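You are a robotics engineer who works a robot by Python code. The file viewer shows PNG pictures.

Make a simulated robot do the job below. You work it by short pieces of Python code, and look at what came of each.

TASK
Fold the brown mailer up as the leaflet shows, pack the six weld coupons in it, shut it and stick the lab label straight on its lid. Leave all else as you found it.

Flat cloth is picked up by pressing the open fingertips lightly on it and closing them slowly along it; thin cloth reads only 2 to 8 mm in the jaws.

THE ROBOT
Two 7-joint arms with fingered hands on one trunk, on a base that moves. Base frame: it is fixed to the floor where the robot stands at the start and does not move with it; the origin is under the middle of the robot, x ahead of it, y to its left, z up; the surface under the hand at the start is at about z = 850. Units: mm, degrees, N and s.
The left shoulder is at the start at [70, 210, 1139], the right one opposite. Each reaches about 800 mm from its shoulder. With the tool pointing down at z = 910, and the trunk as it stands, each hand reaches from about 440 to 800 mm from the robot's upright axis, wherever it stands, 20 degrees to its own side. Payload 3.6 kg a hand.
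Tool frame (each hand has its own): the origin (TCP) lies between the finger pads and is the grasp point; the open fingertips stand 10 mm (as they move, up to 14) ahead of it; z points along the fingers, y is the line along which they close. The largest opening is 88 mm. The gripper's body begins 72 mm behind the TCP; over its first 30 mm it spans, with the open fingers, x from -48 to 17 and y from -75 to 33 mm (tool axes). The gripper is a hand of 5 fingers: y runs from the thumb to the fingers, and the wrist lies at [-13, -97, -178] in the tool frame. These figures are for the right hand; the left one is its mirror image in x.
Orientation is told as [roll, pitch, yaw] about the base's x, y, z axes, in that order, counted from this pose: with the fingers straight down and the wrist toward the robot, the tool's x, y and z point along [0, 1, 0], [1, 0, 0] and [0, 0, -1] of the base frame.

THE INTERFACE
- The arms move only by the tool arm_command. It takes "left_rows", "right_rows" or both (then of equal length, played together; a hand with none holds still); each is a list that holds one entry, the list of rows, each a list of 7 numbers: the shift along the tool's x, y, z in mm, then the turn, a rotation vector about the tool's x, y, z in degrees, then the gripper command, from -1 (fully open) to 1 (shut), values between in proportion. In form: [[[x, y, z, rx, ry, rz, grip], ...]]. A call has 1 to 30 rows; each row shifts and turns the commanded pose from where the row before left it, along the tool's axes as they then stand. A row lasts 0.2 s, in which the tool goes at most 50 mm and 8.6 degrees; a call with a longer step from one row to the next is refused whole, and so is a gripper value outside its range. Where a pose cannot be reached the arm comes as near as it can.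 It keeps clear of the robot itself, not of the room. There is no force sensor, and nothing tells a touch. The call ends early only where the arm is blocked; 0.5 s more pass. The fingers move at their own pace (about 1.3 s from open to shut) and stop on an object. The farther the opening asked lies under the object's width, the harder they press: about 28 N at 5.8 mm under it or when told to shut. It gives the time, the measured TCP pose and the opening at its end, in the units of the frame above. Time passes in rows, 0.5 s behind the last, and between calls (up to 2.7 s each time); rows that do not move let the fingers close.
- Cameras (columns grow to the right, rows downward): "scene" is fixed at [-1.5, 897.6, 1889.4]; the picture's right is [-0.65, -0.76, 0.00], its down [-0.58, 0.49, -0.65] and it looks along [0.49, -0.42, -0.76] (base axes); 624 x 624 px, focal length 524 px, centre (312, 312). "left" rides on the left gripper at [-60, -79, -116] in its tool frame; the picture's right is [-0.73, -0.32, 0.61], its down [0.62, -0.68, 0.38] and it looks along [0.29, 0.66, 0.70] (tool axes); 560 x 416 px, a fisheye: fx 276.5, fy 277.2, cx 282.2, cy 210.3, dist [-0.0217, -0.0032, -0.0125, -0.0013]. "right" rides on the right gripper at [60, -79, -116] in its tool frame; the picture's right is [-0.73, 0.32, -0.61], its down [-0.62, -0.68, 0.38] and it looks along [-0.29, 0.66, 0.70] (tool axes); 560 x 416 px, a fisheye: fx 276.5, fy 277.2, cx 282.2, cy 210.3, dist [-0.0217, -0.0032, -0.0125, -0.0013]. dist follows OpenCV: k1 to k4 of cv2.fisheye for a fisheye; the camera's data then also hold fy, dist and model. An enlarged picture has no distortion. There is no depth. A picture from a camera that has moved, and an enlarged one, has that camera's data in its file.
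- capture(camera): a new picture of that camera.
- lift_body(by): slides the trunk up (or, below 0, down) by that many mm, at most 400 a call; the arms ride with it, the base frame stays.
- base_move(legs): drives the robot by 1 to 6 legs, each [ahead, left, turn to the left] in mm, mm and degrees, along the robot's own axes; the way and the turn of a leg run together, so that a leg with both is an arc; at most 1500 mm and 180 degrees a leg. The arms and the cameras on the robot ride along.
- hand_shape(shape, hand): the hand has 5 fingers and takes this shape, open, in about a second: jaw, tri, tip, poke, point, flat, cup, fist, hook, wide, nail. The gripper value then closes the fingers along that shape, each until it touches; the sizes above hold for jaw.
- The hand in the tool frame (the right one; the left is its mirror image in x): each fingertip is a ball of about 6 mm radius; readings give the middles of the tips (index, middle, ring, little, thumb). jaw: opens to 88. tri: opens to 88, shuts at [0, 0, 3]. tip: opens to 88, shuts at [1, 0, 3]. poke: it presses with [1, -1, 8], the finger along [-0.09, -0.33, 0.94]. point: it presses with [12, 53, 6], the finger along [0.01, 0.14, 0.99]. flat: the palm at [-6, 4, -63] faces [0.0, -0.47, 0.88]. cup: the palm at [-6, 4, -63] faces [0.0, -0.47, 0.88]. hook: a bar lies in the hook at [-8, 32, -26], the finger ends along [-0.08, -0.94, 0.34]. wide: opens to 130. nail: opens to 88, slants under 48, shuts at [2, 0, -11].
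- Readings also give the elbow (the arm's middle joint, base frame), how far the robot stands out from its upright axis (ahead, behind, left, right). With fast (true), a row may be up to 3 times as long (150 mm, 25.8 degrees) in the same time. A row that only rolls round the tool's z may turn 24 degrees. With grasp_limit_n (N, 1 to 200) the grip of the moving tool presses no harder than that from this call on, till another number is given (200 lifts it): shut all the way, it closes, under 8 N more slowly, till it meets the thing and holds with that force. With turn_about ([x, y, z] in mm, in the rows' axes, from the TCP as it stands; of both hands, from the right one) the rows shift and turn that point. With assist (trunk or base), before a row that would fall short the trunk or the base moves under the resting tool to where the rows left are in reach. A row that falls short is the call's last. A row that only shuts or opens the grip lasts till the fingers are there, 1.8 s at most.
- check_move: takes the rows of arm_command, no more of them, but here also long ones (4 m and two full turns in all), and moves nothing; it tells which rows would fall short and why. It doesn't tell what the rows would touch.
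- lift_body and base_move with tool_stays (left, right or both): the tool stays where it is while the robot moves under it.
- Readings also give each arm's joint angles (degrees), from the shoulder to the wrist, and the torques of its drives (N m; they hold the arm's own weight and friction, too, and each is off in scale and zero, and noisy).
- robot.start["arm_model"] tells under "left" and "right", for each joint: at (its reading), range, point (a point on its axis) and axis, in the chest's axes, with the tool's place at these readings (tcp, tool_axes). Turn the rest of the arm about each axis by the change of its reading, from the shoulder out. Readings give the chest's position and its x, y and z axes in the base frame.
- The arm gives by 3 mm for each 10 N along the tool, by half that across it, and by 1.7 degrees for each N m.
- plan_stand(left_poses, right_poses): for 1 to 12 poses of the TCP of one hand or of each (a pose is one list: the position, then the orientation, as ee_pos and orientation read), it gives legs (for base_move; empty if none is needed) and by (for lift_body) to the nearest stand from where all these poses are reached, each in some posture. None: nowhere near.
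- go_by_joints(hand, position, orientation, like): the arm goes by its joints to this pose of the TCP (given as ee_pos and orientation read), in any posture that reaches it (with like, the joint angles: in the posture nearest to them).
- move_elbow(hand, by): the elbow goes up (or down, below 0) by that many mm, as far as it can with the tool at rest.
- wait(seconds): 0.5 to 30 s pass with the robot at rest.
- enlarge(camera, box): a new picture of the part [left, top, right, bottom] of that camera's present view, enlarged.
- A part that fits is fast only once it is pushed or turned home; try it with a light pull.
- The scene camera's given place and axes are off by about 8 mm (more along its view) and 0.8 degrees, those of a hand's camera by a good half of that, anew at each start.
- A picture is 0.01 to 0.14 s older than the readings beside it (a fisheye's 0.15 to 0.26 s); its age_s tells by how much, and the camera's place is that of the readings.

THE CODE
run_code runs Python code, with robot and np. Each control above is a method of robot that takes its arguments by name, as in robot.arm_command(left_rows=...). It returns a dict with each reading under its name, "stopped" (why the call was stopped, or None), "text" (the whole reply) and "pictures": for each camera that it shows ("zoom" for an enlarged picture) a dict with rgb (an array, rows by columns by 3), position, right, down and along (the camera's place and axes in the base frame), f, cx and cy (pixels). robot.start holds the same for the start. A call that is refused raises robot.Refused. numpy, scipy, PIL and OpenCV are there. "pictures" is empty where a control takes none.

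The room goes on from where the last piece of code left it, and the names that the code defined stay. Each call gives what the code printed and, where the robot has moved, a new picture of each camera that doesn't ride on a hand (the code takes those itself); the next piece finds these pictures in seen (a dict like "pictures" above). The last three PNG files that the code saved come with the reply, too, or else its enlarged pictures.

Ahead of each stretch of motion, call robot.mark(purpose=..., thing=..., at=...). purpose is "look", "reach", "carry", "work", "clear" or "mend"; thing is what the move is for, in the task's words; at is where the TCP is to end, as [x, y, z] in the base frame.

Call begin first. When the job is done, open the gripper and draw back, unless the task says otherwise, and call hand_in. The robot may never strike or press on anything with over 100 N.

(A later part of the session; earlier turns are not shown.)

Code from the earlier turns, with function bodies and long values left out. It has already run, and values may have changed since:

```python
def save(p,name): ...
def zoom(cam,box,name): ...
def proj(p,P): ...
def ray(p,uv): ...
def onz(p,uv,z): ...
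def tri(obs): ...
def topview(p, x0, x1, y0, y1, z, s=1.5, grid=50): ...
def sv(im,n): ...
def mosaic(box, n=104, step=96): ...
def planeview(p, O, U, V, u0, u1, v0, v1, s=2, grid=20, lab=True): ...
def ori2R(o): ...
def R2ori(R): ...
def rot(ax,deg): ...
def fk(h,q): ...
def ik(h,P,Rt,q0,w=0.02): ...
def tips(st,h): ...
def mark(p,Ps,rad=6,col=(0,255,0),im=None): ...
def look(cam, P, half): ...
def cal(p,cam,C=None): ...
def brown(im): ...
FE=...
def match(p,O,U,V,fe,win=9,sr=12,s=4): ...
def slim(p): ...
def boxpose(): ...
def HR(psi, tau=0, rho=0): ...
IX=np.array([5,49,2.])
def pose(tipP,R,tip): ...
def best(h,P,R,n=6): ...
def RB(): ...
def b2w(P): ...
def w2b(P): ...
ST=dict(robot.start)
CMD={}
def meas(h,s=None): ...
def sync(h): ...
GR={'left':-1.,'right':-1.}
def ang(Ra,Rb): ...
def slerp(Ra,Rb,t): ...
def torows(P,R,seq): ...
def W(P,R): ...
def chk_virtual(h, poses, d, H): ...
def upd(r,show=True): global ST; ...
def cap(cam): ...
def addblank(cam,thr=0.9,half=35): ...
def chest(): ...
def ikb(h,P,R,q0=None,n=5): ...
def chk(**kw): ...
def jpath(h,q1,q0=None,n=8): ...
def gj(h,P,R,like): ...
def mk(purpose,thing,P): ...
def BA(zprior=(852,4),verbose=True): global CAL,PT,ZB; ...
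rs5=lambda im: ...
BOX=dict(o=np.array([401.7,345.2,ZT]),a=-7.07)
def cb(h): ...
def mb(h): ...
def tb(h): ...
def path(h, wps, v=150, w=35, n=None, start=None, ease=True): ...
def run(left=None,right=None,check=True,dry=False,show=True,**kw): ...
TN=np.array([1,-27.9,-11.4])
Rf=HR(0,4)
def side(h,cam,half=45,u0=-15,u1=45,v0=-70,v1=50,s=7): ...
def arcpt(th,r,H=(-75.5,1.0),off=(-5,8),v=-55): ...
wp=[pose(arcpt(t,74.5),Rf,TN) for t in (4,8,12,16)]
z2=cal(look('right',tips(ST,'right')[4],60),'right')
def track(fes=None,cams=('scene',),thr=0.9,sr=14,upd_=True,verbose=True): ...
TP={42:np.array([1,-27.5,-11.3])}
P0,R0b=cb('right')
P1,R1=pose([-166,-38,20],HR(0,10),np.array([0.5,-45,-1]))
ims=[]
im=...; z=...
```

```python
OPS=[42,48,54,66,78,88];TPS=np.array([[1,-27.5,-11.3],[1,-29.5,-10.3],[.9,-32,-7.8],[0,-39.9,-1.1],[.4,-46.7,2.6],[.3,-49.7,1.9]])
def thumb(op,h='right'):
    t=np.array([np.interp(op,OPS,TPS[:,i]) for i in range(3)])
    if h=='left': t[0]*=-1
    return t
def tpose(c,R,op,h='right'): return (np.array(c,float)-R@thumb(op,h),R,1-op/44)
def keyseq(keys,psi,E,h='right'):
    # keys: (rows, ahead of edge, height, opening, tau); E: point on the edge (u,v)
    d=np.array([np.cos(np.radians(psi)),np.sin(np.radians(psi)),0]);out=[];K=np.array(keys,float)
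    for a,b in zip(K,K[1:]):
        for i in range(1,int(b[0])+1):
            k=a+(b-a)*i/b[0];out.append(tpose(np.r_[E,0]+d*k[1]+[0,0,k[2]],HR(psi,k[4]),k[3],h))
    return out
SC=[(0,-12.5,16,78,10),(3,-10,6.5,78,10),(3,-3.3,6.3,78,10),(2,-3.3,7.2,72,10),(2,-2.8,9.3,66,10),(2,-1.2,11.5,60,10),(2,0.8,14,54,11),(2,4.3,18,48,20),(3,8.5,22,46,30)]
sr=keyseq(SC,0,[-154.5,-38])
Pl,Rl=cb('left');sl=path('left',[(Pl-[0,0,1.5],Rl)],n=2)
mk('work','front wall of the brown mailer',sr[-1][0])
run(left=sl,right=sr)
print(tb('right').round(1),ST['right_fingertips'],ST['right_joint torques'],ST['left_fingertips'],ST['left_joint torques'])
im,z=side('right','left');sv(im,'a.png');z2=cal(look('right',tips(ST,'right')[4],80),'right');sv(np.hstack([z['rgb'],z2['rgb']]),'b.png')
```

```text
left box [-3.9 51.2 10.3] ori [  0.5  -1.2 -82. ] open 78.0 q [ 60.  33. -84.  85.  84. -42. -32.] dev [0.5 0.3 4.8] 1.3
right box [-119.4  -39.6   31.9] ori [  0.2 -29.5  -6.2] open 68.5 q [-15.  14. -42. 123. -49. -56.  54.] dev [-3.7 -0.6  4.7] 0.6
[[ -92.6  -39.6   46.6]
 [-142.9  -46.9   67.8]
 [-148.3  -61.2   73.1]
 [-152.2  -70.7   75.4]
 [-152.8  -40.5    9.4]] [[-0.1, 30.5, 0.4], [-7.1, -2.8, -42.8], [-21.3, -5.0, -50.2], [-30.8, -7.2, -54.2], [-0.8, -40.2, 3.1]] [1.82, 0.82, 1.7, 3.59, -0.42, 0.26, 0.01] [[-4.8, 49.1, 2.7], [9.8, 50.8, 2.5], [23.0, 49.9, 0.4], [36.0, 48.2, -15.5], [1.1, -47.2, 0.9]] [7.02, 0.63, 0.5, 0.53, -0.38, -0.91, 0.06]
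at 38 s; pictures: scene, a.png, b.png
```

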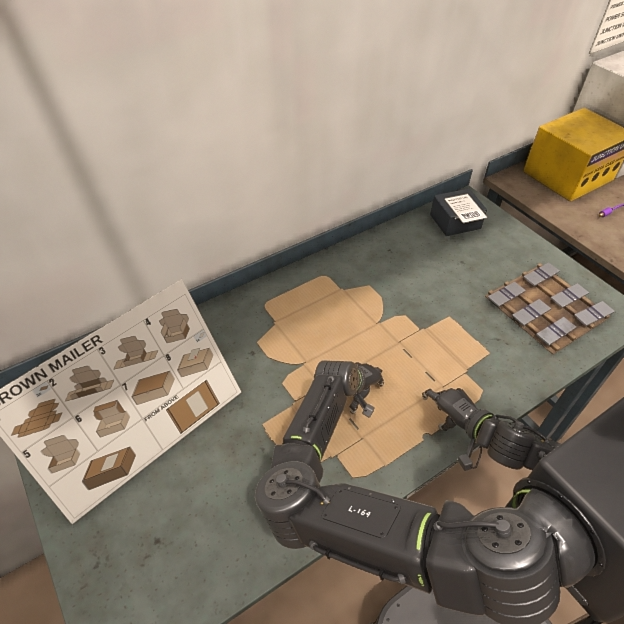

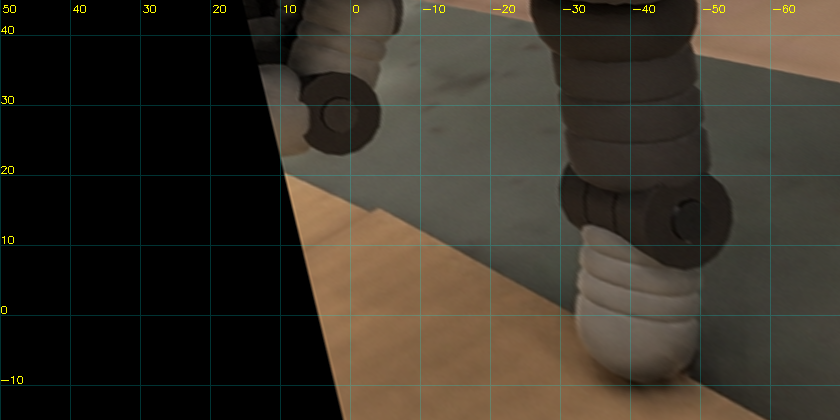

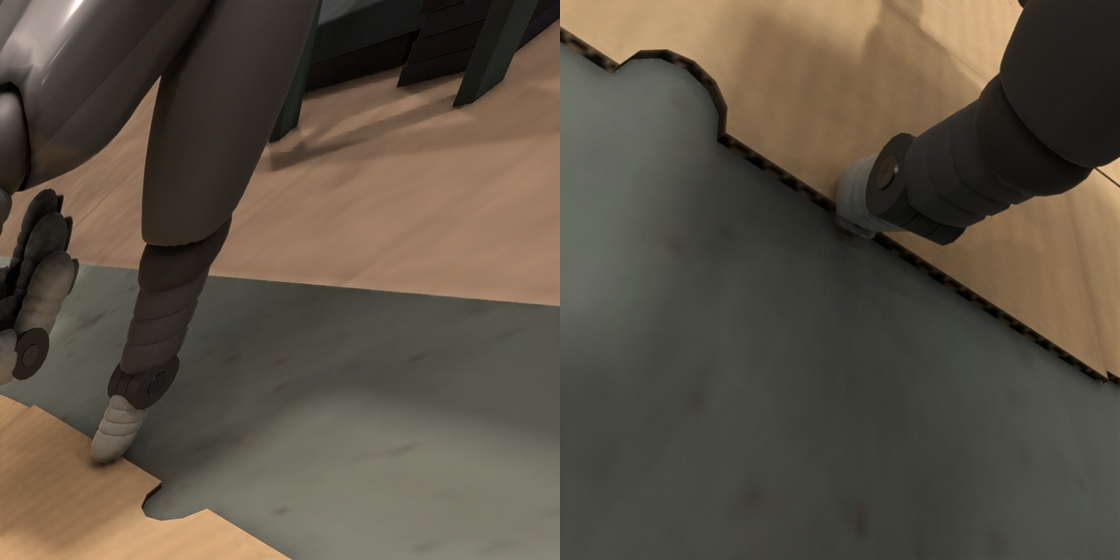

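```python
P,R=cb('right')
mk('mend','front wall of the brown mailer',P+[-10,0,20])
run(right=path('right',[(P+[-4,0,16],R,1-42/44),(P+[-14,0,20],R,1-42/44)],v=50))
print(tb('right').round(1),ST['right_opening'])
track(fes=[f for f in FE if f[0]>-150],verbose=False)
z=cal(robot.enlarge(camera='scene',box=[300,400,500,600])['pictures']['zoom'],'scene')
sv(planeview(z,b2w([0,0,0]),RB()[:,0],RB()[:,1],-290,-100,-200,400,2,20),'a.png')
z=cal(robot.enlarge(camera='scene',box=[400,420,504,524])['pictures']['zoom'],'scene');sv(z['rgb'],'b.png')
```

```text
left box [-1.9 50.2 11.4] ori [  0.3  -1.3 -81.9] open 78.0 q [ 60.  33. -84.  86.  84. -42. -31.] dev [ 2.5 -0.7  5.9] 1.3
right box [-129.3  -37.5   47.6] ori [  0.2 -29.9  -6.2] open 49.6 q [-17.  14. -43. 127. -50. -57.  52.] dev [0.4 1.5 0.4] 0.4
[[-109.3  -37.5   70.5]
 [-151.8  -44.6   81.1]
 [-157.1  -58.7   84.7]
 [-161.2  -68.2   89. ]
 [-160.3  -38.7   40.8]] 49.6
shift [1.7 0.2] turn 0.2 n 22 22 res [0.5 0.5 0.1 0.1 0.2 0.1 0.5 0.2 0.4 0.7 0.3 0.3 0.2 0.1 0.3 0.5 0.1 0.4
 0.6 0.4 0.3 0.5]
{'o': array([406.28338672, 343.97245774, 850.        ]), 'a': np.float64(-6.198389043485444)}
at 71 s; pictures: scene, a.png, b.png
```

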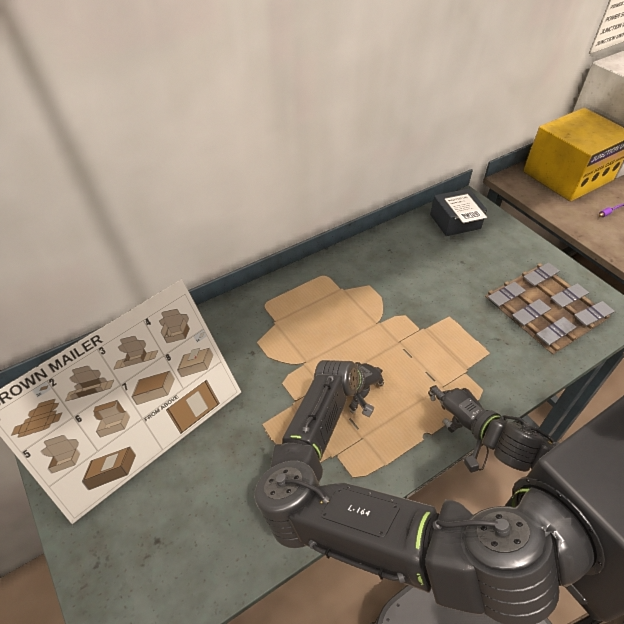

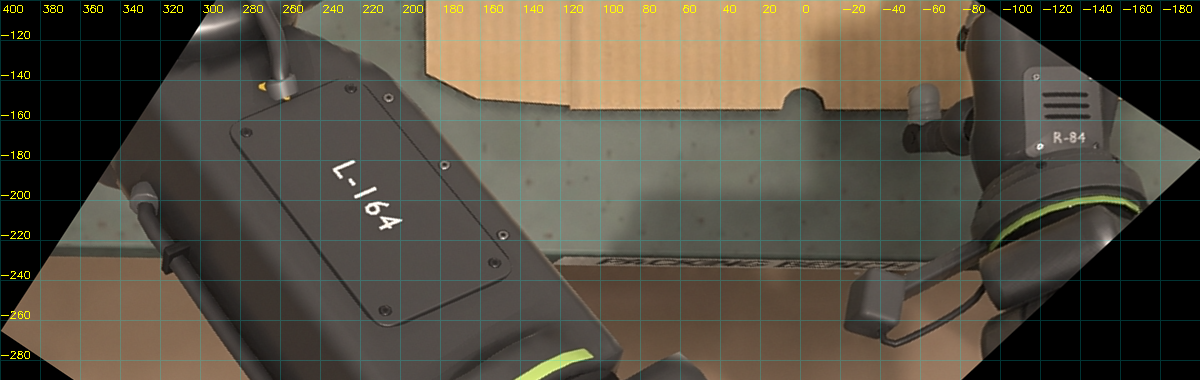

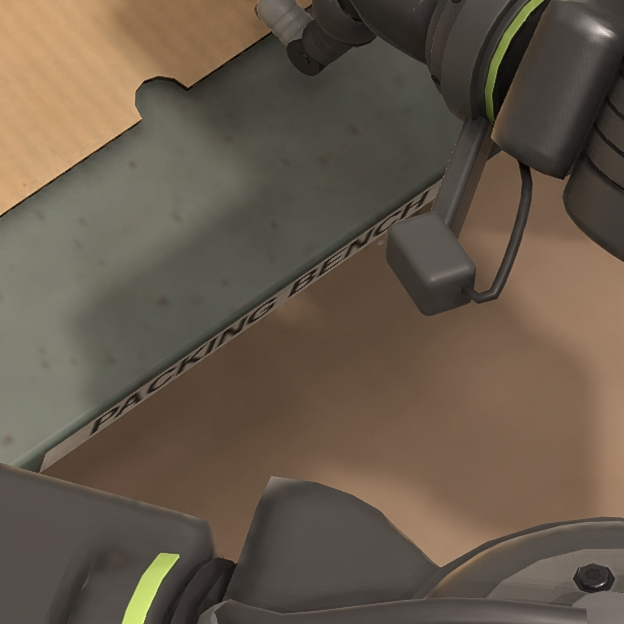

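```python
EDGE=dict(p=b2w([-227.5,100,0]),a=-6.9)
mk('carry','brown mailer',cb('left')[0]-[184,0,0])
old={h:meas(h) for h in ('left','right')}
r=upd(robot.base_move(legs=[[-184,0,0]]));print(r['robot x, y, heading'],r['left_fingertips'],r['left_joint torques'])
sh=meas('right')[0]-old['right'][0];sh[2]=0;print(sh)
for h in CMD: CMD[h]=(CMD[h][0]+sh,CMD[h][1])
upd(ST)
```

```text
left box [-190.9   53.     8.5] ori [  0.2  -1.1 -82.2] open 81.6 q [ 60.  33. -85.  85.  84. -42. -32.] dev [-185.     2.3    3. ] 1.1
right box [-315.7  -37.6   47.5] ori [  0.2 -29.9  -6.2] open 42.6 q [-17.  14. -43. 127. -50. -57.  52.] dev [-184.1    1.2    0.3] 0.4
[-283.9, 434.4, -6.8] [[-4.8, 49.1, 2.7], [8.5, 49.5, 3.2], [23.0, 49.9, 0.4], [36.0, 48.2, -15.5], [0.6, -50.1, 0.5]] [9.65, 0.51, 2.68, 0.49, -0.48, -0.15, 0.09]
[-183.5   19.6    0. ]
left box [-190.9   53.     8.5] ori [  0.2  -1.1 -82.2] open 81.6 q [ 60.  33. -85.  85.  84. -42. -32.] dev [-0.5  2.6  3. ] 1.1
right box [-315.7  -37.6   47.5] ori [  0.2 -29.9  -6.2] open 42.6 q [-17.  14. -43. 127. -50. -57.  52.] dev [0.4 1.5 0.3] 0.4
at 74 s; pictures: scene
```

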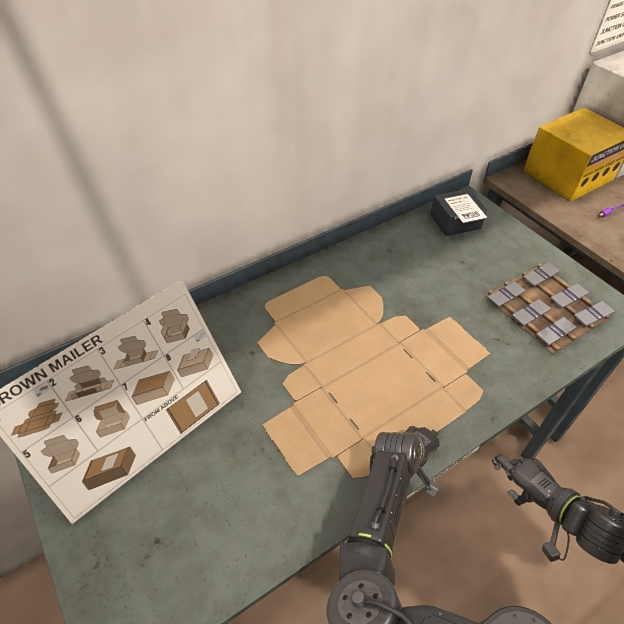

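```python
track(fes=[f for f in FE if f[0]>-150],verbose=False)
print('edge',w2b(EDGE['p']),'robot',w2b(ST['chest position']))
def PU(phi=0,pitch=10,yaw=0,h='right'):
    # palm-up hand pointing toward the box's middle; phi: roll about v (far side rises); pitch: fingers down; yaw: fingers turn ahead
    s=1 if h=='right' else -1
    R=np.array([[s,0,0],[0,0,-1],[0,s,0]],float).T
    return rot([0,1,0],-phi)@rot([0,0,1],-s*yaw)@rot([1,0,0],-s*pitch)@R
print(PU(0,0).T,np.linalg.det(PU()),np.linalg.det(PU(h='left')))
RG=np.array([-23,50,0.]);IXJ=np.array([5,49,2.5])
def virt(h,poses,d,H,q0,v0=0):
    q=np.array(q0,float)
    for nm,(P,R) in poses:
        q,e,m=ik(h,np.array(P)+[d,-v0,-H],R,q);el=fk(h,q)[2][3]-[d,-v0,-H]
        print('  ',nm,q.round(),round(e,1),round(m),'elbow',el.round())
def backpt(th,r=55,v=-108,gap=6):
    t=np.radians(th);return np.array([77+r*np.cos(t)+gap*np.sin(t),v,1.5+r*np.sin(t)-gap*np.cos(t)])
seq=[('hookend',pose([80,-235,6],HR(0,-10),IX)),('b0',pose([130,-200,9],PU(0,15,10),RG)),('b1',pose([130,-108,9],PU(0,10,10),RG)),('b45',pose(backpt(45),PU(25,10,10),RG)),('b90',pose(backpt(90),PU(45,10,10),RG)),('b115',pose(backpt(115),PU(55,10,10),RG)),
('f0',pose([-130,-108,-10],PU(0,20,20),IXJ)),('f90',pose([-85,-108,55],PU(0,20,20),IXJ)),('s0',pose([-56,-250,-10],PU(0,20,20),IXJ)),('s90',pose([0,-125,65],PU(0,20,20),IXJ))]
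for d,H in [(432,398),(432,300),(380,350)]:
    print(d,H);virt('right',seq,d,H,[40,30,-60,100,-50,-50,60])
    print(' other');virt('right',seq[1:],d,H,[87,33,-104,53,-50,63,-73])
```

```text
shift [-1.2 -0.1] turn -0.01 n 25 25 res [0.3 0.4 0.4 0.4 0.2 0.2 0.1 0.1 0.5 0.8 0.5 0.3 0.5 0.5 0.1 0.1 0.1 0.4
 0.1 0.3 0.3 0.5 0.5 0.3 0.4]
{'o': array([405.07308889, 344.04127956, 850.        ]), 'a': np.float64(-6.207492883962231)}
edge [-226.30524301  100.02630124    0.        ] robot [-695.52750865   17.35351893  399.4       ]
[[ 1.  0.  0.]
 [ 0.  0. -1.]
 [ 0.  1.  0.]] 1.0000000000000002 1.0000000000000002
432 398
   hookend [ 64.  60. -94. 111.  40. -57.  68.] 0.0 24 elbow [-206. -462.  317.]
   b0 [ 62.  44. -80.  65. 115. -58. 104.] 0.0 23 elbow [-151. -405.  290.]
   b1 [ 57.  38. -75.  69. 109. -53. 112.] 0.0 28 elbow [-141. -375.  265.]
   b45 [ 38.  46. -55.  94.  83. -38. 114.] 0.0 43 elbow [-211. -416.  228.]
   b90 [  7.  40. -26. 110.  64. -35. 102.] 0.0 34 elbow [-308. -399.  161.]
   b115 [ -5.  36. -19. 114.  67. -28.  85.] 0.0 30 elbow [-358. -384.  143.]
   f0 [-14.  46. -27. 137.  44. -67. 156.] 0.1 7 elbow [-394. -422.  176.]
   f90 [ 11.  56. -38. 139.  56. -68. 169.] 0.1 3 elbow [-307. -453.  218.]
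   s0 [  3.  76. -37. 118.  85. -42. 134.] 0.0 26 elbow [-336. -504.  308.]
   s90 [ 37.  58. -55. 123.  71. -61. 164.] 0.1 8 elbow [-242. -459.  263.]
 other
   b0 [ 68.  45. -91.  65. -57.  54. -79.] 0.0 27 elbow [-144. -406.  308.]
   b1 [ 63.  38. -85.  69. -63.  49. -70.] 0.0 32 elbow [-133. -378.  283.]
   b45 [ 49.  50. -72.  94. -90.  29. -65.] 0.0 50 elbow [-194. -428.  263.]
   b90 [  10.   44.  -31.  110. -116.   31.  -75.] 0.0 34 elbow [-300. -413.  175.]
   b115 [  -4.   38.  -21.  114. -114.   26.  -93.] 0.0 30 elbow [-353. -392.  149.]
   f0 [   7.   61.  -53.  137. -138.   53.   -6.] 0.0 7 elbow [-326. -468.  234.]
   f90 [  47.   67.  -79.  139. -124.   51.    3.] 0.0 5 elbow [-253. -481.  302.]
   s0 [ 25.  80. -63. 118. -92.  36. -45.] 0.0 26 elbow [-319. -508.  332.]
   s90 [  62.   63.  -85.  123. -106.   48.  -11.] 0.0 21 elbow [-216. -470.  323.]
432 300
   hookend [  88.   64. -106.  121.   54.  -63.   67.] 0.0 18 elbow [-207. -475.  286.]
   b0 [ 77.  51. -89.  76. 120. -60. 113.] 0.0 21 elbow [-154. -430.  253.]
   b1 [ 72.  44. -83.  80. 114. -54. 122.] 0.0 27 elbow [-135. -404.  229.]
   b45 [ 50.  53. -58. 104.  84. -44. 127.] 0.0 37 elbow [-197. -440.  180.]
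   b90 [ 15.  47. -24. 122.  61. -44. 120.] 0.0 22 elbow [-280. -425.   95.]
   b115 [ -1.  37. -12. 127.  57. -43. 104.] 0.0 17 elbow [-338. -390.   51.]
   f0 [  8.  60. -33. 144.  65. -69. 168.] 22.4 0 elbow [-316. -467.  136.]
   f90 [ 21.  55. -26. 144.  74. -81. 172.] 12.0 0 elbow [-274. -453.  133.]
   s0 [ 23.  90. -47. 129.  96. -44. 140.] 0.0 15 elbow [-337. -517.  287.]
   s90 [ 82.  66. -89. 129.  88. -55. 172.] 0.1 0 elbow [-214. -478.  280.]
 other
   b0 [ 82.  51. -97.  76. -55.  57. -69.] 0.0 24 elbow [-150. -429.  268.]
   b1 [ 76.  44. -90.  80. -61.  51. -60.] 0.0 30 elbow [-132. -404.  243.]
   b45 [ 61.  56. -73. 104. -91.  36. -52.] 0.0 40 elbow [-189. -448.  214.]
   b90 [  23.   55.  -36.  122. -120.   36.  -53.] 0.0 22 elbow [-269. -451.  133.]
   b115 [  -0.   38.  -13.  127. -123.   42.  -75.] 0.0 17 elbow [-337. -395.   55.]
   f0 [  19.   65.  -45.  144. -115.   62.   -8.] 22.3 0 elbow [-298. -481.  168.]
   f90 [  65.   69.  -76.  144. -102.   59.    2.] 9.1 0 elbow [-240. -488.  251.]
   s0 [ 22.  90. -46. 129. -84.  44. -40.] 0.0 15 elbow [-338. -517.  287.]
   s90 [ 85.  66. -92. 129. -91.  53.  -8.] 0.0 15 elbow [-213. -478.  287.]
380 350
   hookend [  72.   69. -100.  128.   41.  -63.   73.] 0.0 16 elbow [-182. -486.  303.]
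   b0 [ 65.  57. -83.  87. 112. -54. 115.] 0.0 27 elbow [-139. -453.  275.]
   b1 [ 62.  50. -80.  91. 106. -48. 125.] 0.0 33 elbow [-116. -426.  250.]
   b45 [ 29.  53. -45. 112.  73. -44. 127.] 0.0 32 elbow [-195. -442.  184.]
   b90 [ -4.  39. -14. 127.  58. -45. 109.] 0.0 17 elbow [-301. -399.  107.]
   b115 [-16.  35.  -9. 130.  58. -36.  94.] 0.0 14 elbow [-354. -383.   98.]
   f0 [-23.  49. -18. 144.  52. -67. 152.] 27.5 0 elbow [-369. -436.  148.]
   f90 [ 13.  62. -35. 144.  71. -69. 168.] 31.6 0 elbow [-254. -473.  199.]
   s0 [-40.  66.  14. 132.  80. -57. 135.] 0.0 12 elbow [-366. -494.  242.]
   s90 [ 31.  64. -46. 138.  71. -66. 172.] 0.1 0 elbow [-214. -476.  229.]
 other
   b0 [ 70.  58. -89.  87. -65.  52. -66.] 0.0 29 elbow [-135. -454.  285.]
   b1 [ 64.  50. -83.  91. -72.  47. -55.] 0.0 34 elbow [-113. -426.  257.]
   b45 [  48.   59.  -69.  112. -103.   31.  -47.] 0.0 32 elbow [-173. -461.  238.]
   b90 [  -1.   46.  -20.  127. -124.   38.  -65.] 0.0 17 elbow [-289. -425.  130.]
   b115 [ -17.   31.   -7.  130. -121.   39.  -90.] 0.0 14 elbow [-360. -367.   89.]
   f0 [ -16.   59.  -28.  144. -128.   58.  -20.] 27.4 0 elbow [-336. -465.  178.]
   f90 [  19.   65.  -42.  144. -109.   64.  -10.] 31.5 0 elbow [-244. -481.  220.]
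   s0 [  9.  94. -49. 132. -92.  30. -40.] 0.0 12 elbow [-294. -518.  353.]
   s90 [  68.   70.  -86.  138. -106.   51.   -2.] 0.0 6 elbow [-190. -489.  302.]
at 74 s; pictures: 613_zoom.png, 615_zoom.png, 617_zoom.png
```

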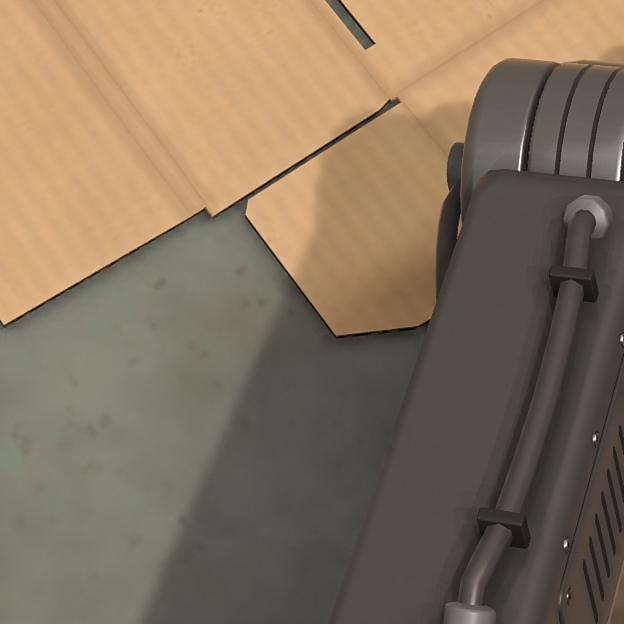

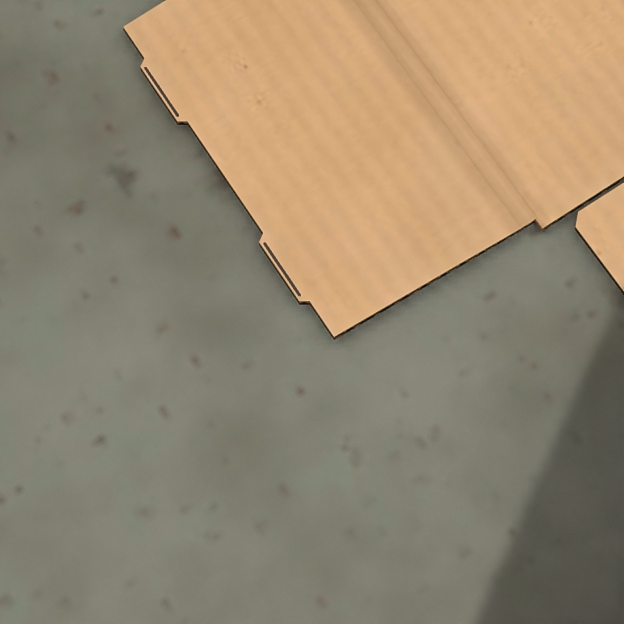

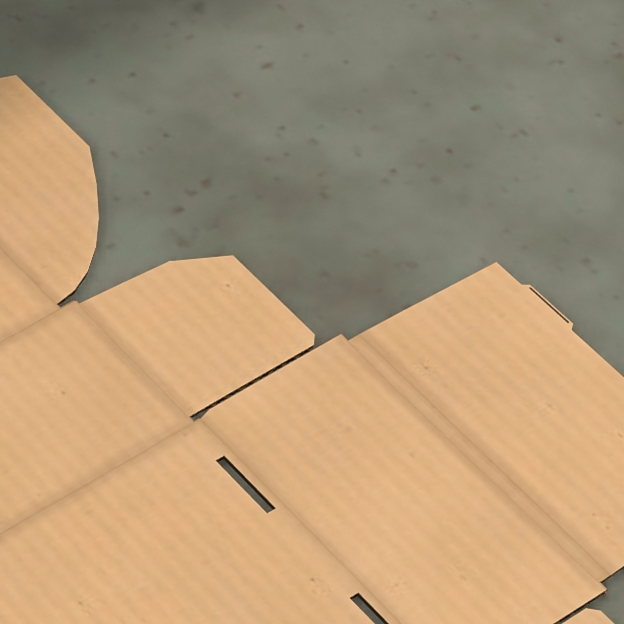

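```python
MID={'right':np.array([-9,50,3.]),'left':np.array([9,50,3.])}
mk('reach','side panels of the brown mailer',[45,-232,30])
r=upd(robot.hand_shape(shape='jaw',hand='right'),False);GR['right']=-1.
Pl,Rl=cb('left');GR['left']=-1.
hl=pose([27,241,28],HR(0,-10),MID['left']);hr=pose([27,-241,28],HR(0,-10),MID['right'])
sl=path('left',[(Pl+[3,3,25],Rl),(Pl+[60,70,60],HR(-50,-3)),hl],v=200,w=40)
sr=path('right',[(np.array([-200,-130,75.]),HR(0,10)),hr],n=len(sl))
if run(left=sl,right=sr):
    old=meas('right')[0]
    r=upd(robot.base_move(legs=[[65,0,0]]),False);print(r['robot x, y, heading'])
    sh=meas('right')[0]-old;sh[2]=0
    for h in CMD: CMD[h]=(CMD[h][0]+sh,CMD[h][1])
    upd(ST);print(tb('left').round(1),tb('right').round(1))
    sv(np.hstack([cap('left')['rgb'],cap('right')['rgb']]),'a.png')
```

```text
left box [-21.9 233.8  41.7] ori [-1.   9.6 -6.6] open 82.1 q [ 68.  29. -80.  54.  61. -54.  31.] dev [-0.2  1.8  2.1] 1.1
right box [ -19.8 -228.1   40.4] ori [ 0.1 10.1 -6.3] open 84.8 q [ 50.  14. -20.  50.  22. -69.   6.] dev [1.9 3.9 0.8] 0.2
[-218.5, 429.4, -6.8]
left box [ 43.8 233.5  42.4] ori [-1.   9.6 -6.6] open 82.1 q [ 68.  29. -80.  54.  61. -54.  31.] dev [0.5 3.7 2.8] 1.1
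right box [  45.2 -230.3   41.8] ori [ 0.1 10.  -6.3] open 84.8 q [ 50.  14. -20.  50.  22. -69.   6.] dev [1.9 3.9 2.2] 0.1
[[ 91.8 228.3  31.6]
 [ 92.7 242.5  31.5]
 [ 93.1 256.1  33.3]
 [ 94.1 269.4  49. ]
 [ -5.6 234.4  50.3]] [[  90.3 -225.5   30.8]
 [  93.6 -240.    28.9]
 [  94.5 -253.8   33.4]
 [  95.4 -265.5   49.6]
 [  -4.2 -229.8   49.5]]
at 81 s; pictures: scene, a.png
```

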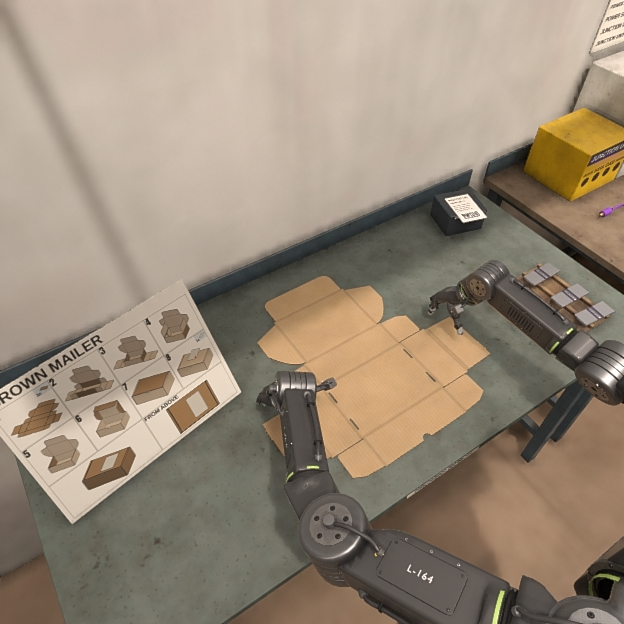

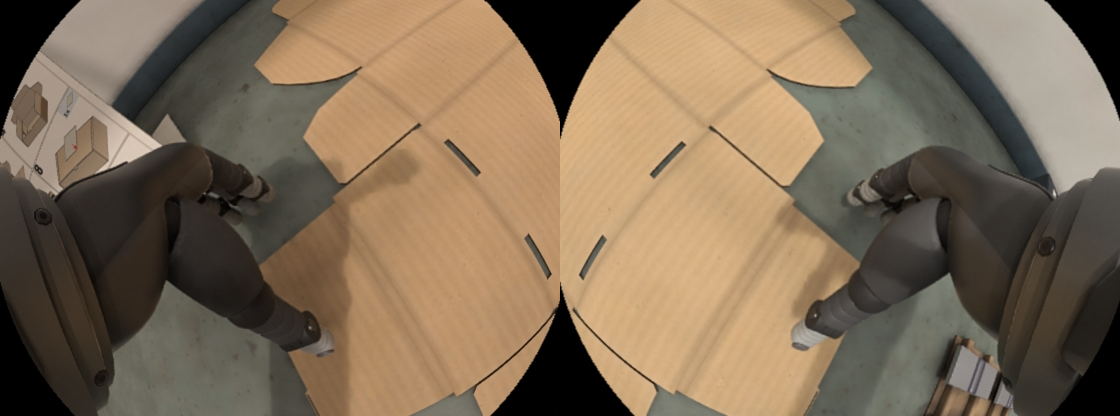

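```python
sync('left');sync('right')
Rp=HR(0,-10);uend=78.4-182.3
def pl_(u,w,dv=0): return pose([u,241+dv,w],Rp,MID['left'])
def pr_(u,w,dv=0): return pose([u,-241+dv,w],Rp,MID['right'])
mk('carry','brown mailer',pr_(uend,5)[0])
sl=path('left',[pl_(88,5.3)],n=4);sr=path('right',[pr_(88,5.3)],n=4)
sl+=path('left',[pl_(uend+2.9,5.3,2)],v=80,start=sl[-1][:2]);sr+=path('right',[pr_(uend-2.9,5.3,2)],n=len(sl)-4,start=sr[-1][:2])
run(left=sl,right=sr);print(tb('left').round(1),tb('right').round(1))
sv(np.hstack([cap('left')['rgb'],cap('right')['rgb']]),'a.png')
```

```text
left box [-148.1  233.2   17.9] ori [ 0.1  9.8 -6. ] open 82.4 q [ 56.  56. -84. 110.  39. -62.  66.] dev [ 1.7 -0.8  1. ] 0.3
right box [-154.5 -228.4   19.2] ori [ 0.1  9.8 -6.3] open 85.2 q [ 22.  48. -39. 110.  33. -73.  42.] dev [1.  1.6 2.3] 0.2
[[ -99.2  228.8    7.3]
 [ -98.2  242.7    6.7]
 [ -99.   256.4    9.1]
 [ -98.   269.4   25. ]
 [-197.5  233.6   25.9]] [[-105.4 -223.6    9.5]
 [-105.5 -237.4    7.3]
 [-105.1 -251.9   10.9]
 [-104.3 -263.6   27.2]
 [-203.9 -227.9   26.7]]
at 85 s; pictures: scene, a.png
```

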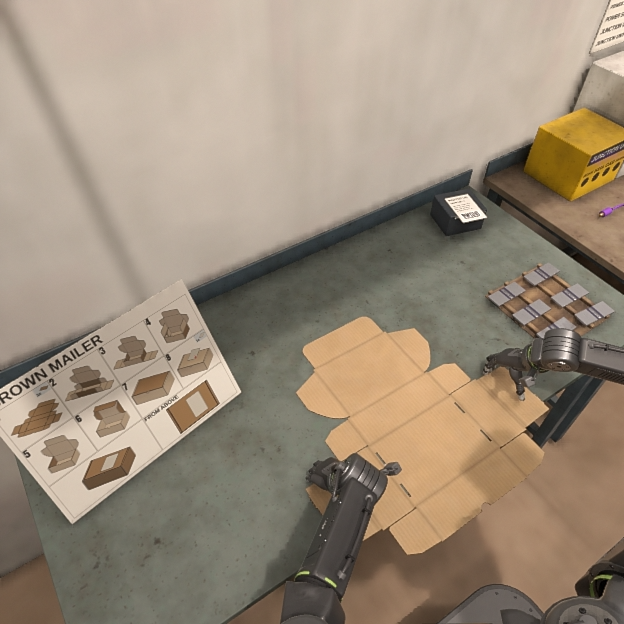

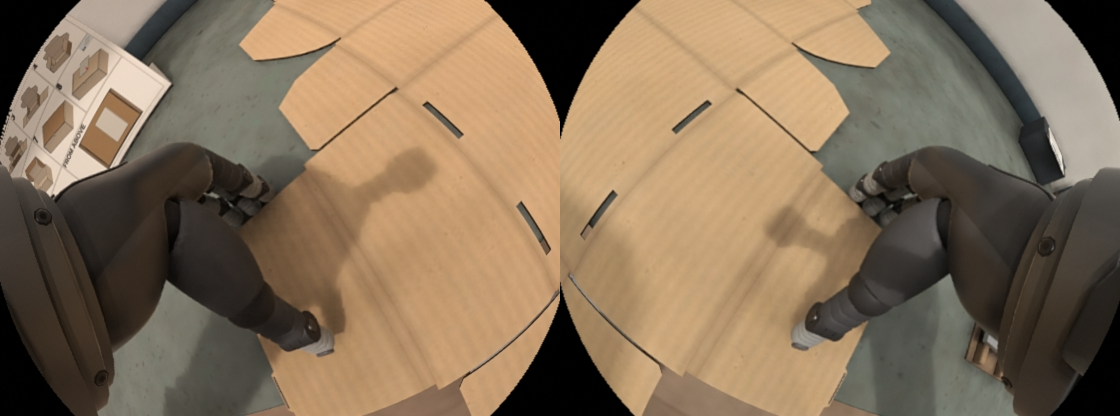

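```python
BOX['o']=b2w([-181,1,0]);BOX['a']-=0.7
track(fes=[f for f in FE if f[0]>-100],verbose=False)
print('edge',w2b(EDGE['p']),'robot',w2b(ST['chest position']))
z=cal(robot.enlarge(camera='scene',box=[290,310,560,580])['pictures']['zoom'],'scene')
sv(planeview(z,b2w([0,0,2]),RB()[:,0],RB()[:,1],-180,400,-420,420,1.4,20),'a.png')
```

```text
shift [3.1 1.8] turn -0.21 n 19 21 res [0.5 0.6 2.6 0.3 0.4 0.2 5.8 0.6 0.8 0.3 0.2 0.3 0.5 0.2 0.3 0.4 0.3 0.5
 0.6 0.7 0.1]
{'o': array([228.50647716, 366.00111469, 850.        ]), 'a': np.float64(-7.1125849081763235)}
edge [-49.93009623  96.51059263   0.        ] robot [-449.15983428    4.82126804  400.5       ]
at 85 s; pictures: a.png
```

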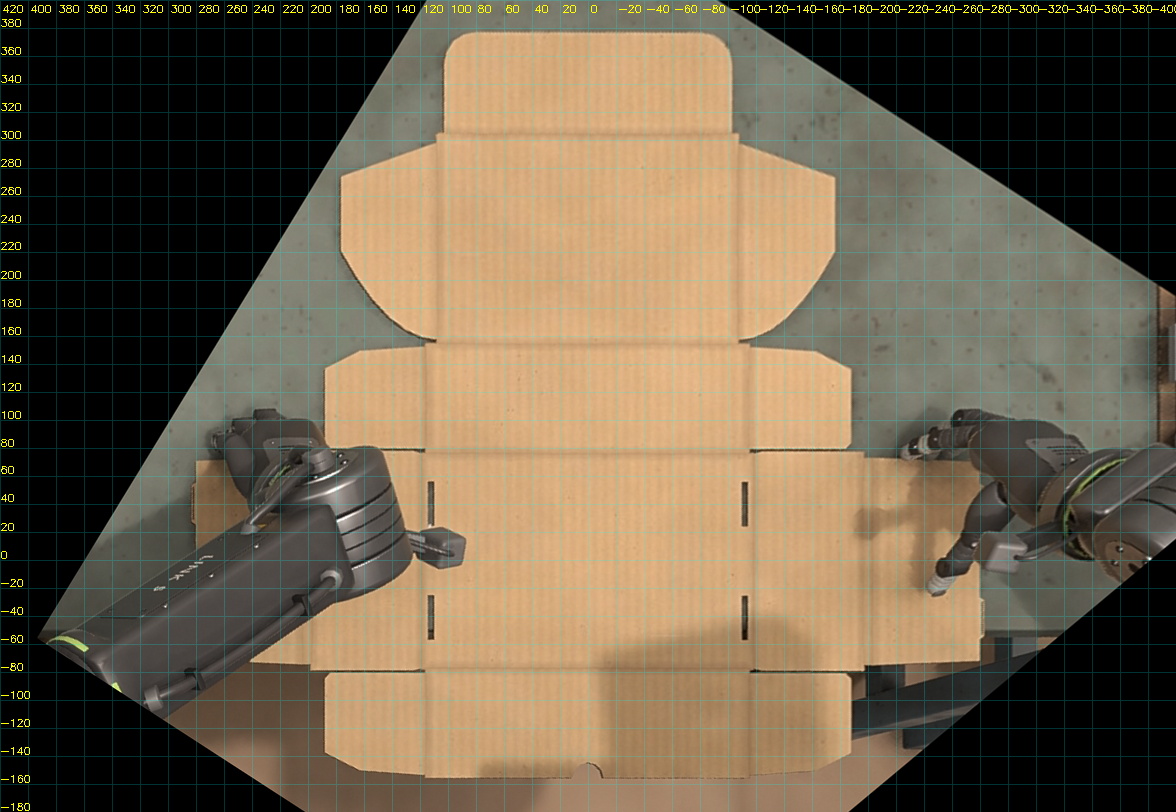

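```python
Pl,Rl=cb('left');Pr,Rr=cb('right')
mk('carry','brown mailer',Pr+[-7,0,0])
sl=path('left',[(Pl+[-7.8,0,0],Rl)],n=2);sr=path('right',[(Pr+[-6.2,0,0],Rr)],n=2)
HL=np.array([8-7,35,0.]);RL=HR(-35)
sl2=path('left',[(Pl+[-2,-3,25],Rl),(HL+[0,20,50],RL),(HL+[0,0,25],RL)],v=170,start=sl[-1][:2])
sr2=path('right',[(Pr+[0,0,25],Rr),(Pr+[-20,-10,110],Rr)],v=120,start=sr[-1][:2])
run(left=sl+sl2,right=sr+sr2)
BOX['o']=b2w([-7,0,0]);track(fes=[f for f in FE if f[0]>-100],verbose=False);print('edge',w2b(EDGE['p']))
def frontpt(th,r=58,v=-70,gap=7.5):
    t=np.radians(th);return np.array([-77-r*np.cos(t)-gap*np.sin(t),v,1.5+r*np.sin(t)-gap*np.cos(t)])
RF=PU(0,5,50)
q=[25,62,-65,130,-125,50,-10]
for P in [[-200,-150,40],[-190,-120,-22],[-135,-70,-22],frontpt(45),frontpt(90),frontpt(120)]:
    r=ikb('right',*pose(P,RF,IXJ),q);q=r[0];print(np.round(P),q.round(),r[1:])
```

```text
left box [ 1.  34.8 25.5] ori [  0.5   0.  -42.3] open 82.1 q [ 57.  36. -90. 112.  29. -57.  52.] dev [-0.  -0.2  0.5] 0.5
right box [   6.3 -242.6  125.8] ori [ 0.1 10.1 -6.1] open 85.6 q [ 43.  64. -52. 124.  50. -79.  53.] dev [ 0.2 -0.2 -1.1] 0.2
shift [-2.  0.] turn 0.19 n 20 23 res [ 0.6  0.6  2.4  0.4  0.2  0.1 14.6  0.7  0.9  0.5  0.5  0.1  0.3  0.1
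  0.2  0.4  0.3  0.1  0.6  0.5  0.7 10.   0.2]
{'o': array([219.58690679, 367.12954052, 850.        ]), 'a': np.float64(-6.921948315199848)}
edge [-40.61815443  96.63094732   0.        ]
[-200 -150   40] [ -61.    3.   12.  144. -120.   52.  -65.] (np.float64(23.5), 0, array([-627., -230.,  230.]))
[-190 -120  -22] [ -57.    5.   -0.  139. -140.   46.  -54.] (np.float64(0.1), 5, array([-612., -232.,  211.]))
[-135  -70  -22] [ -44.    2.  -10.  135. -156.   52.  -41.] (np.float64(0.1), 8, array([-563., -210.,  159.]))
[-123.  -70.   37.] [ -39.    6.  -13.  144. -160.   61.  -30.] (np.float64(5.2), 0, array([-542., -232.,  146.]))
[-84. -70.  60.] [ -22.   23.  -21.  144. -162.   66.   -6.] (np.float64(2.7), 0, array([-456., -315.,  126.]))
[-54. -70.  55.] [ -12.   31.  -27.  140. -161.   64.    5.] (np.float64(0.1), 3, array([-401., -352.,  132.]))
at 88 s; pictures: scene, 726_zoom.png, 728_zoom.png, 730_zoom.png
```

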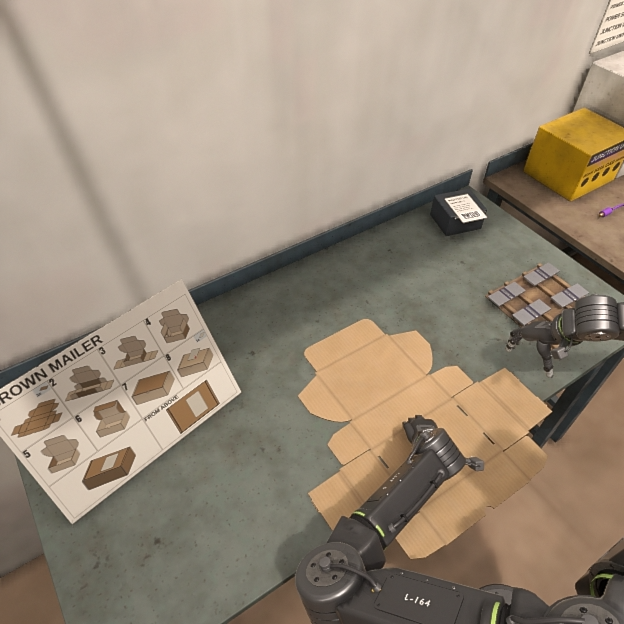

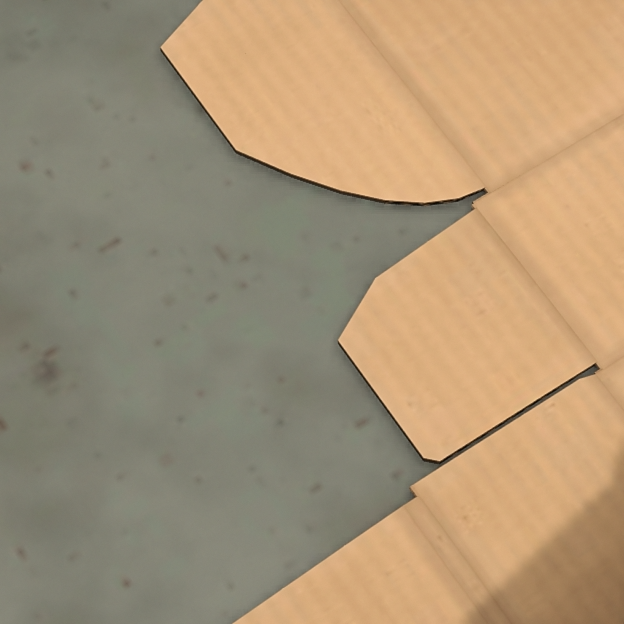

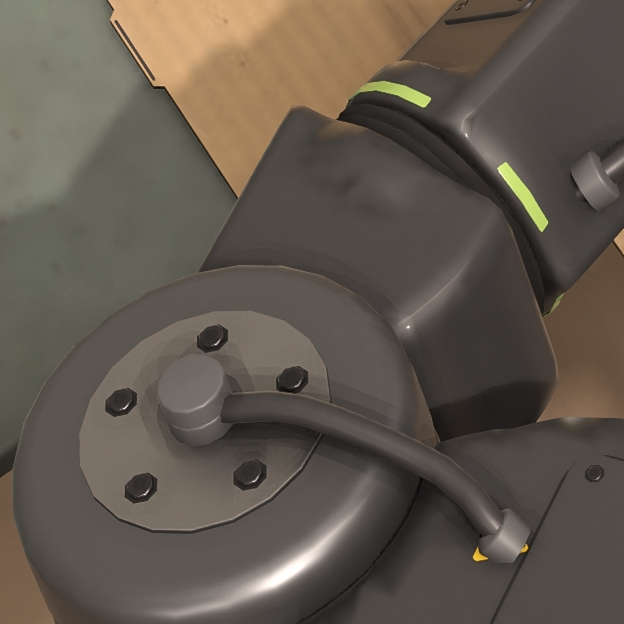

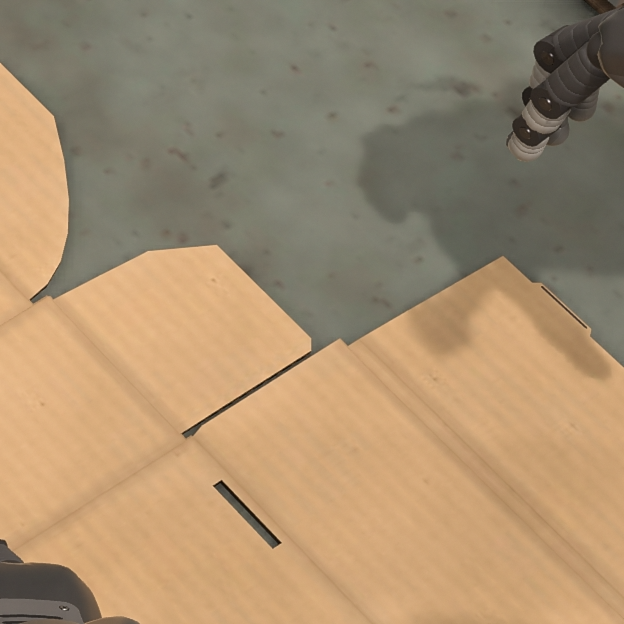

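```python
MR=MID['right']
def backpt(th,r=55,v=-108,gap=7.5):
    t=np.radians(th);return np.array([77+r*np.cos(t)+gap*np.sin(t),v,1.5+r*np.sin(t)-gap*np.cos(t)])
print('robot',w2b(ST['chest position']))
for yaw in (-10,0):
    seq=[('b-',pose([165,-230,70],PU(0,5,yaw),MR)),('b0',pose([165,-205,9],PU(0,2,yaw),MR)),('b1',pose([150,-105,12],PU(5,2,yaw),MR)),('b45',pose(backpt(45,72),PU(30,5,yaw),MR)),('b90',pose(backpt(90,72),PU(55,5,yaw),MR)),('b120',pose(backpt(120,72),PU(60,5,yaw),MR))]
    for d in (380,400):
        print(yaw,d);virt('right',seq,d,400,[87,33,-104,53,-50,63,-73])
virt('left',[('h',([-25,35,10],HR(-35))),('h2',([-25,35,10],rot([0,1,0],-14)@HR(-35)))],380,400,ST['left_joint angles'])
```

```text
robot [-439.60904908    5.12741279  401.5       ]
-10 380
   b- [  81.   43. -112.   53.  -27.   75. -111.] 0.1 6 elbow [ -76. -402.  354.]
   b0 [  71.   35. -109.   39.  -24.   76. -118.] 0.1 5 elbow [ -63. -364.  305.]
   b1 [  65.   39.  -93.   65.  -43.   57. -102.] 0.0 24 elbow [ -80. -381.  292.]
   b45 [ 48.  54. -70.  97. -77.  40. -93.] 0.0 41 elbow [-154. -442.  272.]
   b90 [  20.   62.  -51.  118. -106.   21.  -91.] 0.0 26 elbow [-239. -471.  254.]
   b120 [  -4.   57.  -31.  124. -112.   23. -100.] 0.0 20 elbow [-299. -461.  221.]
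-10 400
   b- [  81.   37. -114.   42.  -23.   79. -114.] 0.1 2 elbow [ -78. -376.  347.]
   b0 [  73.   26. -126.   25.   -6.   81. -124.] 2.6 0 elbow [ -65. -326.  301.]
   b1 [  67.   35.  -95.   57.  -39.   60. -106.] 0.0 21 elbow [ -86. -362.  294.]
   b45 [ 51.  51. -71.  92. -74.  41. -96.] 0.0 40 elbow [-161. -432.  272.]
   b90 [  33.   63.  -64.  115. -101.   17.  -92.] 0.0 29 elbow [-233. -471.  269.]
   b120 [   5.   59.  -38.  121. -110.   21.  -99.] 0.0 23 elbow [-295. -463.  228.]
0 380
   b- [  77.   51. -101.   65.  -35.   65.  -99.] 0.0 16 elbow [-106. -432.  346.]
   b0 [  67.   44.  -97.   55.  -33.   64. -107.] 0.0 17 elbow [ -95. -405.  302.]
   b1 [ 57.  44. -82.  75. -54.  49. -90.] 0.0 32 elbow [-109. -404.  274.]
   b45 [ 41.  55. -66. 101. -81.  31. -85.] 0.0 43 elbow [-175. -448.  260.]
   b90 [  10.   60.  -44.  118. -103.   14.  -93.] 0.0 26 elbow [-262. -465.  234.]
   b120 [  -3.   60.  -37.  122. -104.    9. -102.] 0.0 22 elbow [-299. -467.  230.]
0 400
   b- [  78.   47. -104.   57.  -32.   68. -102.] 0.0 13 elbow [-108. -414.  345.]
   b0 [  68.   39. -100.   45.  -29.   68. -110.] 0.0 13 elbow [ -97. -382.  300.]
   b1 [ 60.  41. -84.  69. -50.  51. -93.] 0.0 30 elbow [-114. -389.  277.]
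   b45 [ 43.  53. -65.  96. -79.  33. -88.] 0.0 48 elbow [-183. -439.  257.]
   b90 [ 24.  62. -58. 114. -98.   9. -93.] 0.0 30 elbow [-251. -469.  253.]
   b120 [   6.   61.  -45.  119. -102.    7. -101.] 0.0 25 elbow [-295. -469.  236.]
   h [ 53.  40. -99. 126.  14. -64.  66.] 0.0 17 elbow [-113.  387.  247.]
   h2 [ 15.  38. -67. 128.  -9. -64.  42.] 0.0 16 elbow [-234.  377.  154.]
at 88 s; pictures: none, as the robot has not moved
```

```python
def base(leg):
    r=upd(robot.base_move(legs=[leg]),False);sync('left');sync('right');print(r['robot x, y, heading'],'robot',w2b(r['chest position']).round());upd(ST)
mk('reach','back wall of the brown mailer',[165,-230,120])
base([55,0,0])
PB=pose([165,-235,75],PU(0,5,-5),MR);qb=ikb('right',*PB,[79,47,-105,60,-31,70,-105]);print(qb)
def jpath2(h,q1,n=10):
    q0=np.array(ST[h+'_joint angles']);c,A=chest();s=1 if h=='right' else -1
    for t in np.linspace(0,1,n+1):
        p,R,pts,_=fk(h,q0+(q1-q0)*t);K=w2b(c+(p+np.array([[0,50,3],[0,-50,1],[65*s,-89,-127]])@R.T)@A.T)
        print(round(t,2),'fing',K[0].round(),'thumb',K[1].round(),'cam',K[2].round(),'wrist',w2b(c+A@pts[5]).round())
jpath2('right',qb[0])
```

```text
[-160.1, 422.5, -7.1] robot [-387.    7.  401.]
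left box [64.1 35.8 25.3] ori [  0.4   0.1 -42.1] open 82.1 q [ 57.  36. -90. 111.  29. -57.  52.] dev [0. 0. 0.] 0.0
right box [  68.5 -242.8  126.1] ori [ 0.2 10.  -6.2] open 85.6 q [ 43.  64. -52. 124.  50. -79.  52.] dev [0. 0. 0.] 0.0
(array([  80.65579076,   46.52234819, -109.25692672,   54.66173767,
        -28.52838368,   72.16695724, -107.69339017]), np.float64(0.1), 9, array([ -92., -407.,  355.]))
0.0 fing [ 114. -242.  116.] thumb [  16. -243.  135.] cam [  -1. -178.  268.] wrist [   1. -256.  319.]
0.1 fing [ 174. -230.  124.] thumb [  78. -257.  123.] cam [  15. -192.  240.] wrist [  25. -262.  300.]
0.2 fing [ 223. -220.  136.] thumb [ 141. -274.  121.] cam [  36. -214.  208.] wrist [  48. -270.  281.]
0.3 fing [ 259. -208.  148.] thumb [ 199. -286.  131.] cam [  64. -244.  177.] wrist [  69. -278.  263.]
0.4 fing [ 281. -194.  158.] thumb [ 247. -288.  153.] cam [  99. -279.  155.] wrist [  88. -289.  247.]
0.5 fing [ 290. -179.  160.] thumb [ 281. -277.  178.] cam [ 140. -313.  148.] wrist [ 106. -302.  234.]
0.6 fing [ 285. -167.  153.] thumb [ 295. -255.  200.] cam [ 181. -339.  155.] wrist [ 122. -318.  224.]
0.7 fing [ 270. -162.  136.] thumb [ 288. -227.  210.] cam [ 216. -352.  172.] wrist [ 137. -336.  218.]
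0.8 fing [ 244. -169.  114.] thumb [ 261. -207.  205.] cam [ 241. -354.  193.] wrist [ 151. -356.  218.]
0.9 fing [ 212. -193.   91.] thumb [ 221. -205.  190.] cam [ 252. -349.  211.] wrist [ 164. -378.  224.]
1.0 fing [ 174. -234.   75.] thumb [ 173. -228.  175.] cam [ 249. -346.  225.] wrist [ 176. -402.  237.]
at 90 s; pictures: scene
```

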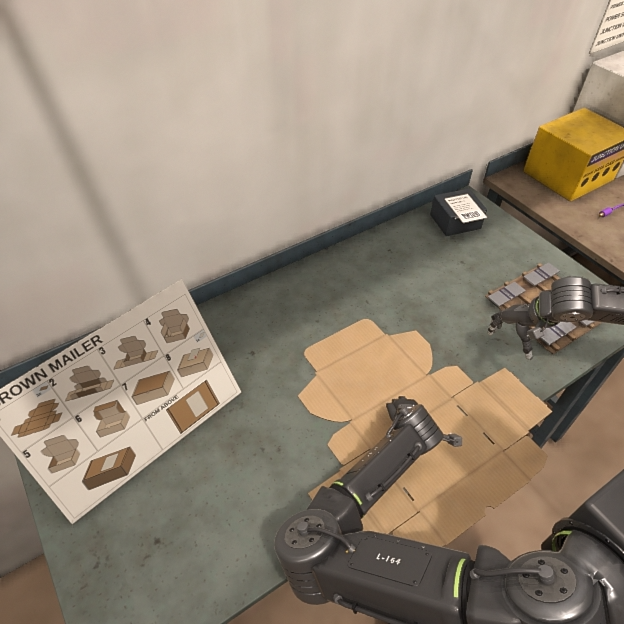

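```python
mk('reach','back wall of the brown mailer',PB[0]);gj('right',*PB,qb[0])
PV=np.array([-42,0,0.]);HP=np.array([-24,25,10.]);RL=HR(-35)
def rock(b,P=None): 
    Q=rot([0,1,0],-b);P=HP if P is None else P;return PV+Q@(P-PV),Q@RL
mk('work','base of the brown mailer',rock(13)[0])
sl=path('left',[(HP+[0,0,12],RL)],v=150);sl+=path('left',[(HP,RL)],v=30,start=sl[-1][:2])
sl+=path('left',[rock(b) for b in (4,8,13)],w=14,start=sl[-1][:2])
RBk=PU(0,2,-5)
sr=path('right',[pose([160,-212,12],RBk,MR)],n=len(sl)-2)
run(left=sl,right=sr);print(tb('left').round(1),tb('right').round(1))
sv(np.hstack([cap('left')['rgb'],cap('right')['rgb']]),'a.png');zoom('scene',[330,300,500,470],'b.png');
```

```text
left box [65.5 35.1 24.5] ori [  0.3   0.2 -42.1] open 82.1 q [ 57.  36. -89. 112.  30. -57.  52.] dev [ 1.4 -0.6 -0.8] 0.1
right box [ 174.5 -233.2  125.9] ori [ -0.4  85.1 -92.3] open 85.6 q [  79.   48. -104.   57.  -33.   72. -105.] dev [ 0.6 -0.3  0.8] 0.1
left box [-27.7  25.3  14.6] ori [  7.2 -10.3 -42.7] open 80.2 q [ 43.  38. -95. 127.  -6. -70.  65.] dev [-1.   0.3  0.8] 0.5
right box [ 170.1 -213.3   62.7] ori [ -2.9  87.9 -94.5] open 85.6 q [  69.   41. -102.   47.  -29.   72. -114.] dev [ 1.  -0.8  0.6] 0.4
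[[ 10.   -7.2  20.9]
 [ 18.4   4.9  21.7]
 [ 25.1  15.4  26. ]
 [ 27.6  27.1  42.8]
 [-67.8  54.7   5. ]] [[ 176.  -212.7   14.1]
 [ 161.  -212.6   12.3]
 [ 146.9 -217.6   12.7]
 [ 136.7 -234.7   15.3]
 [ 170.3 -210.4  112.6]]
at 99 s; pictures: scene, a.png, b.png
```

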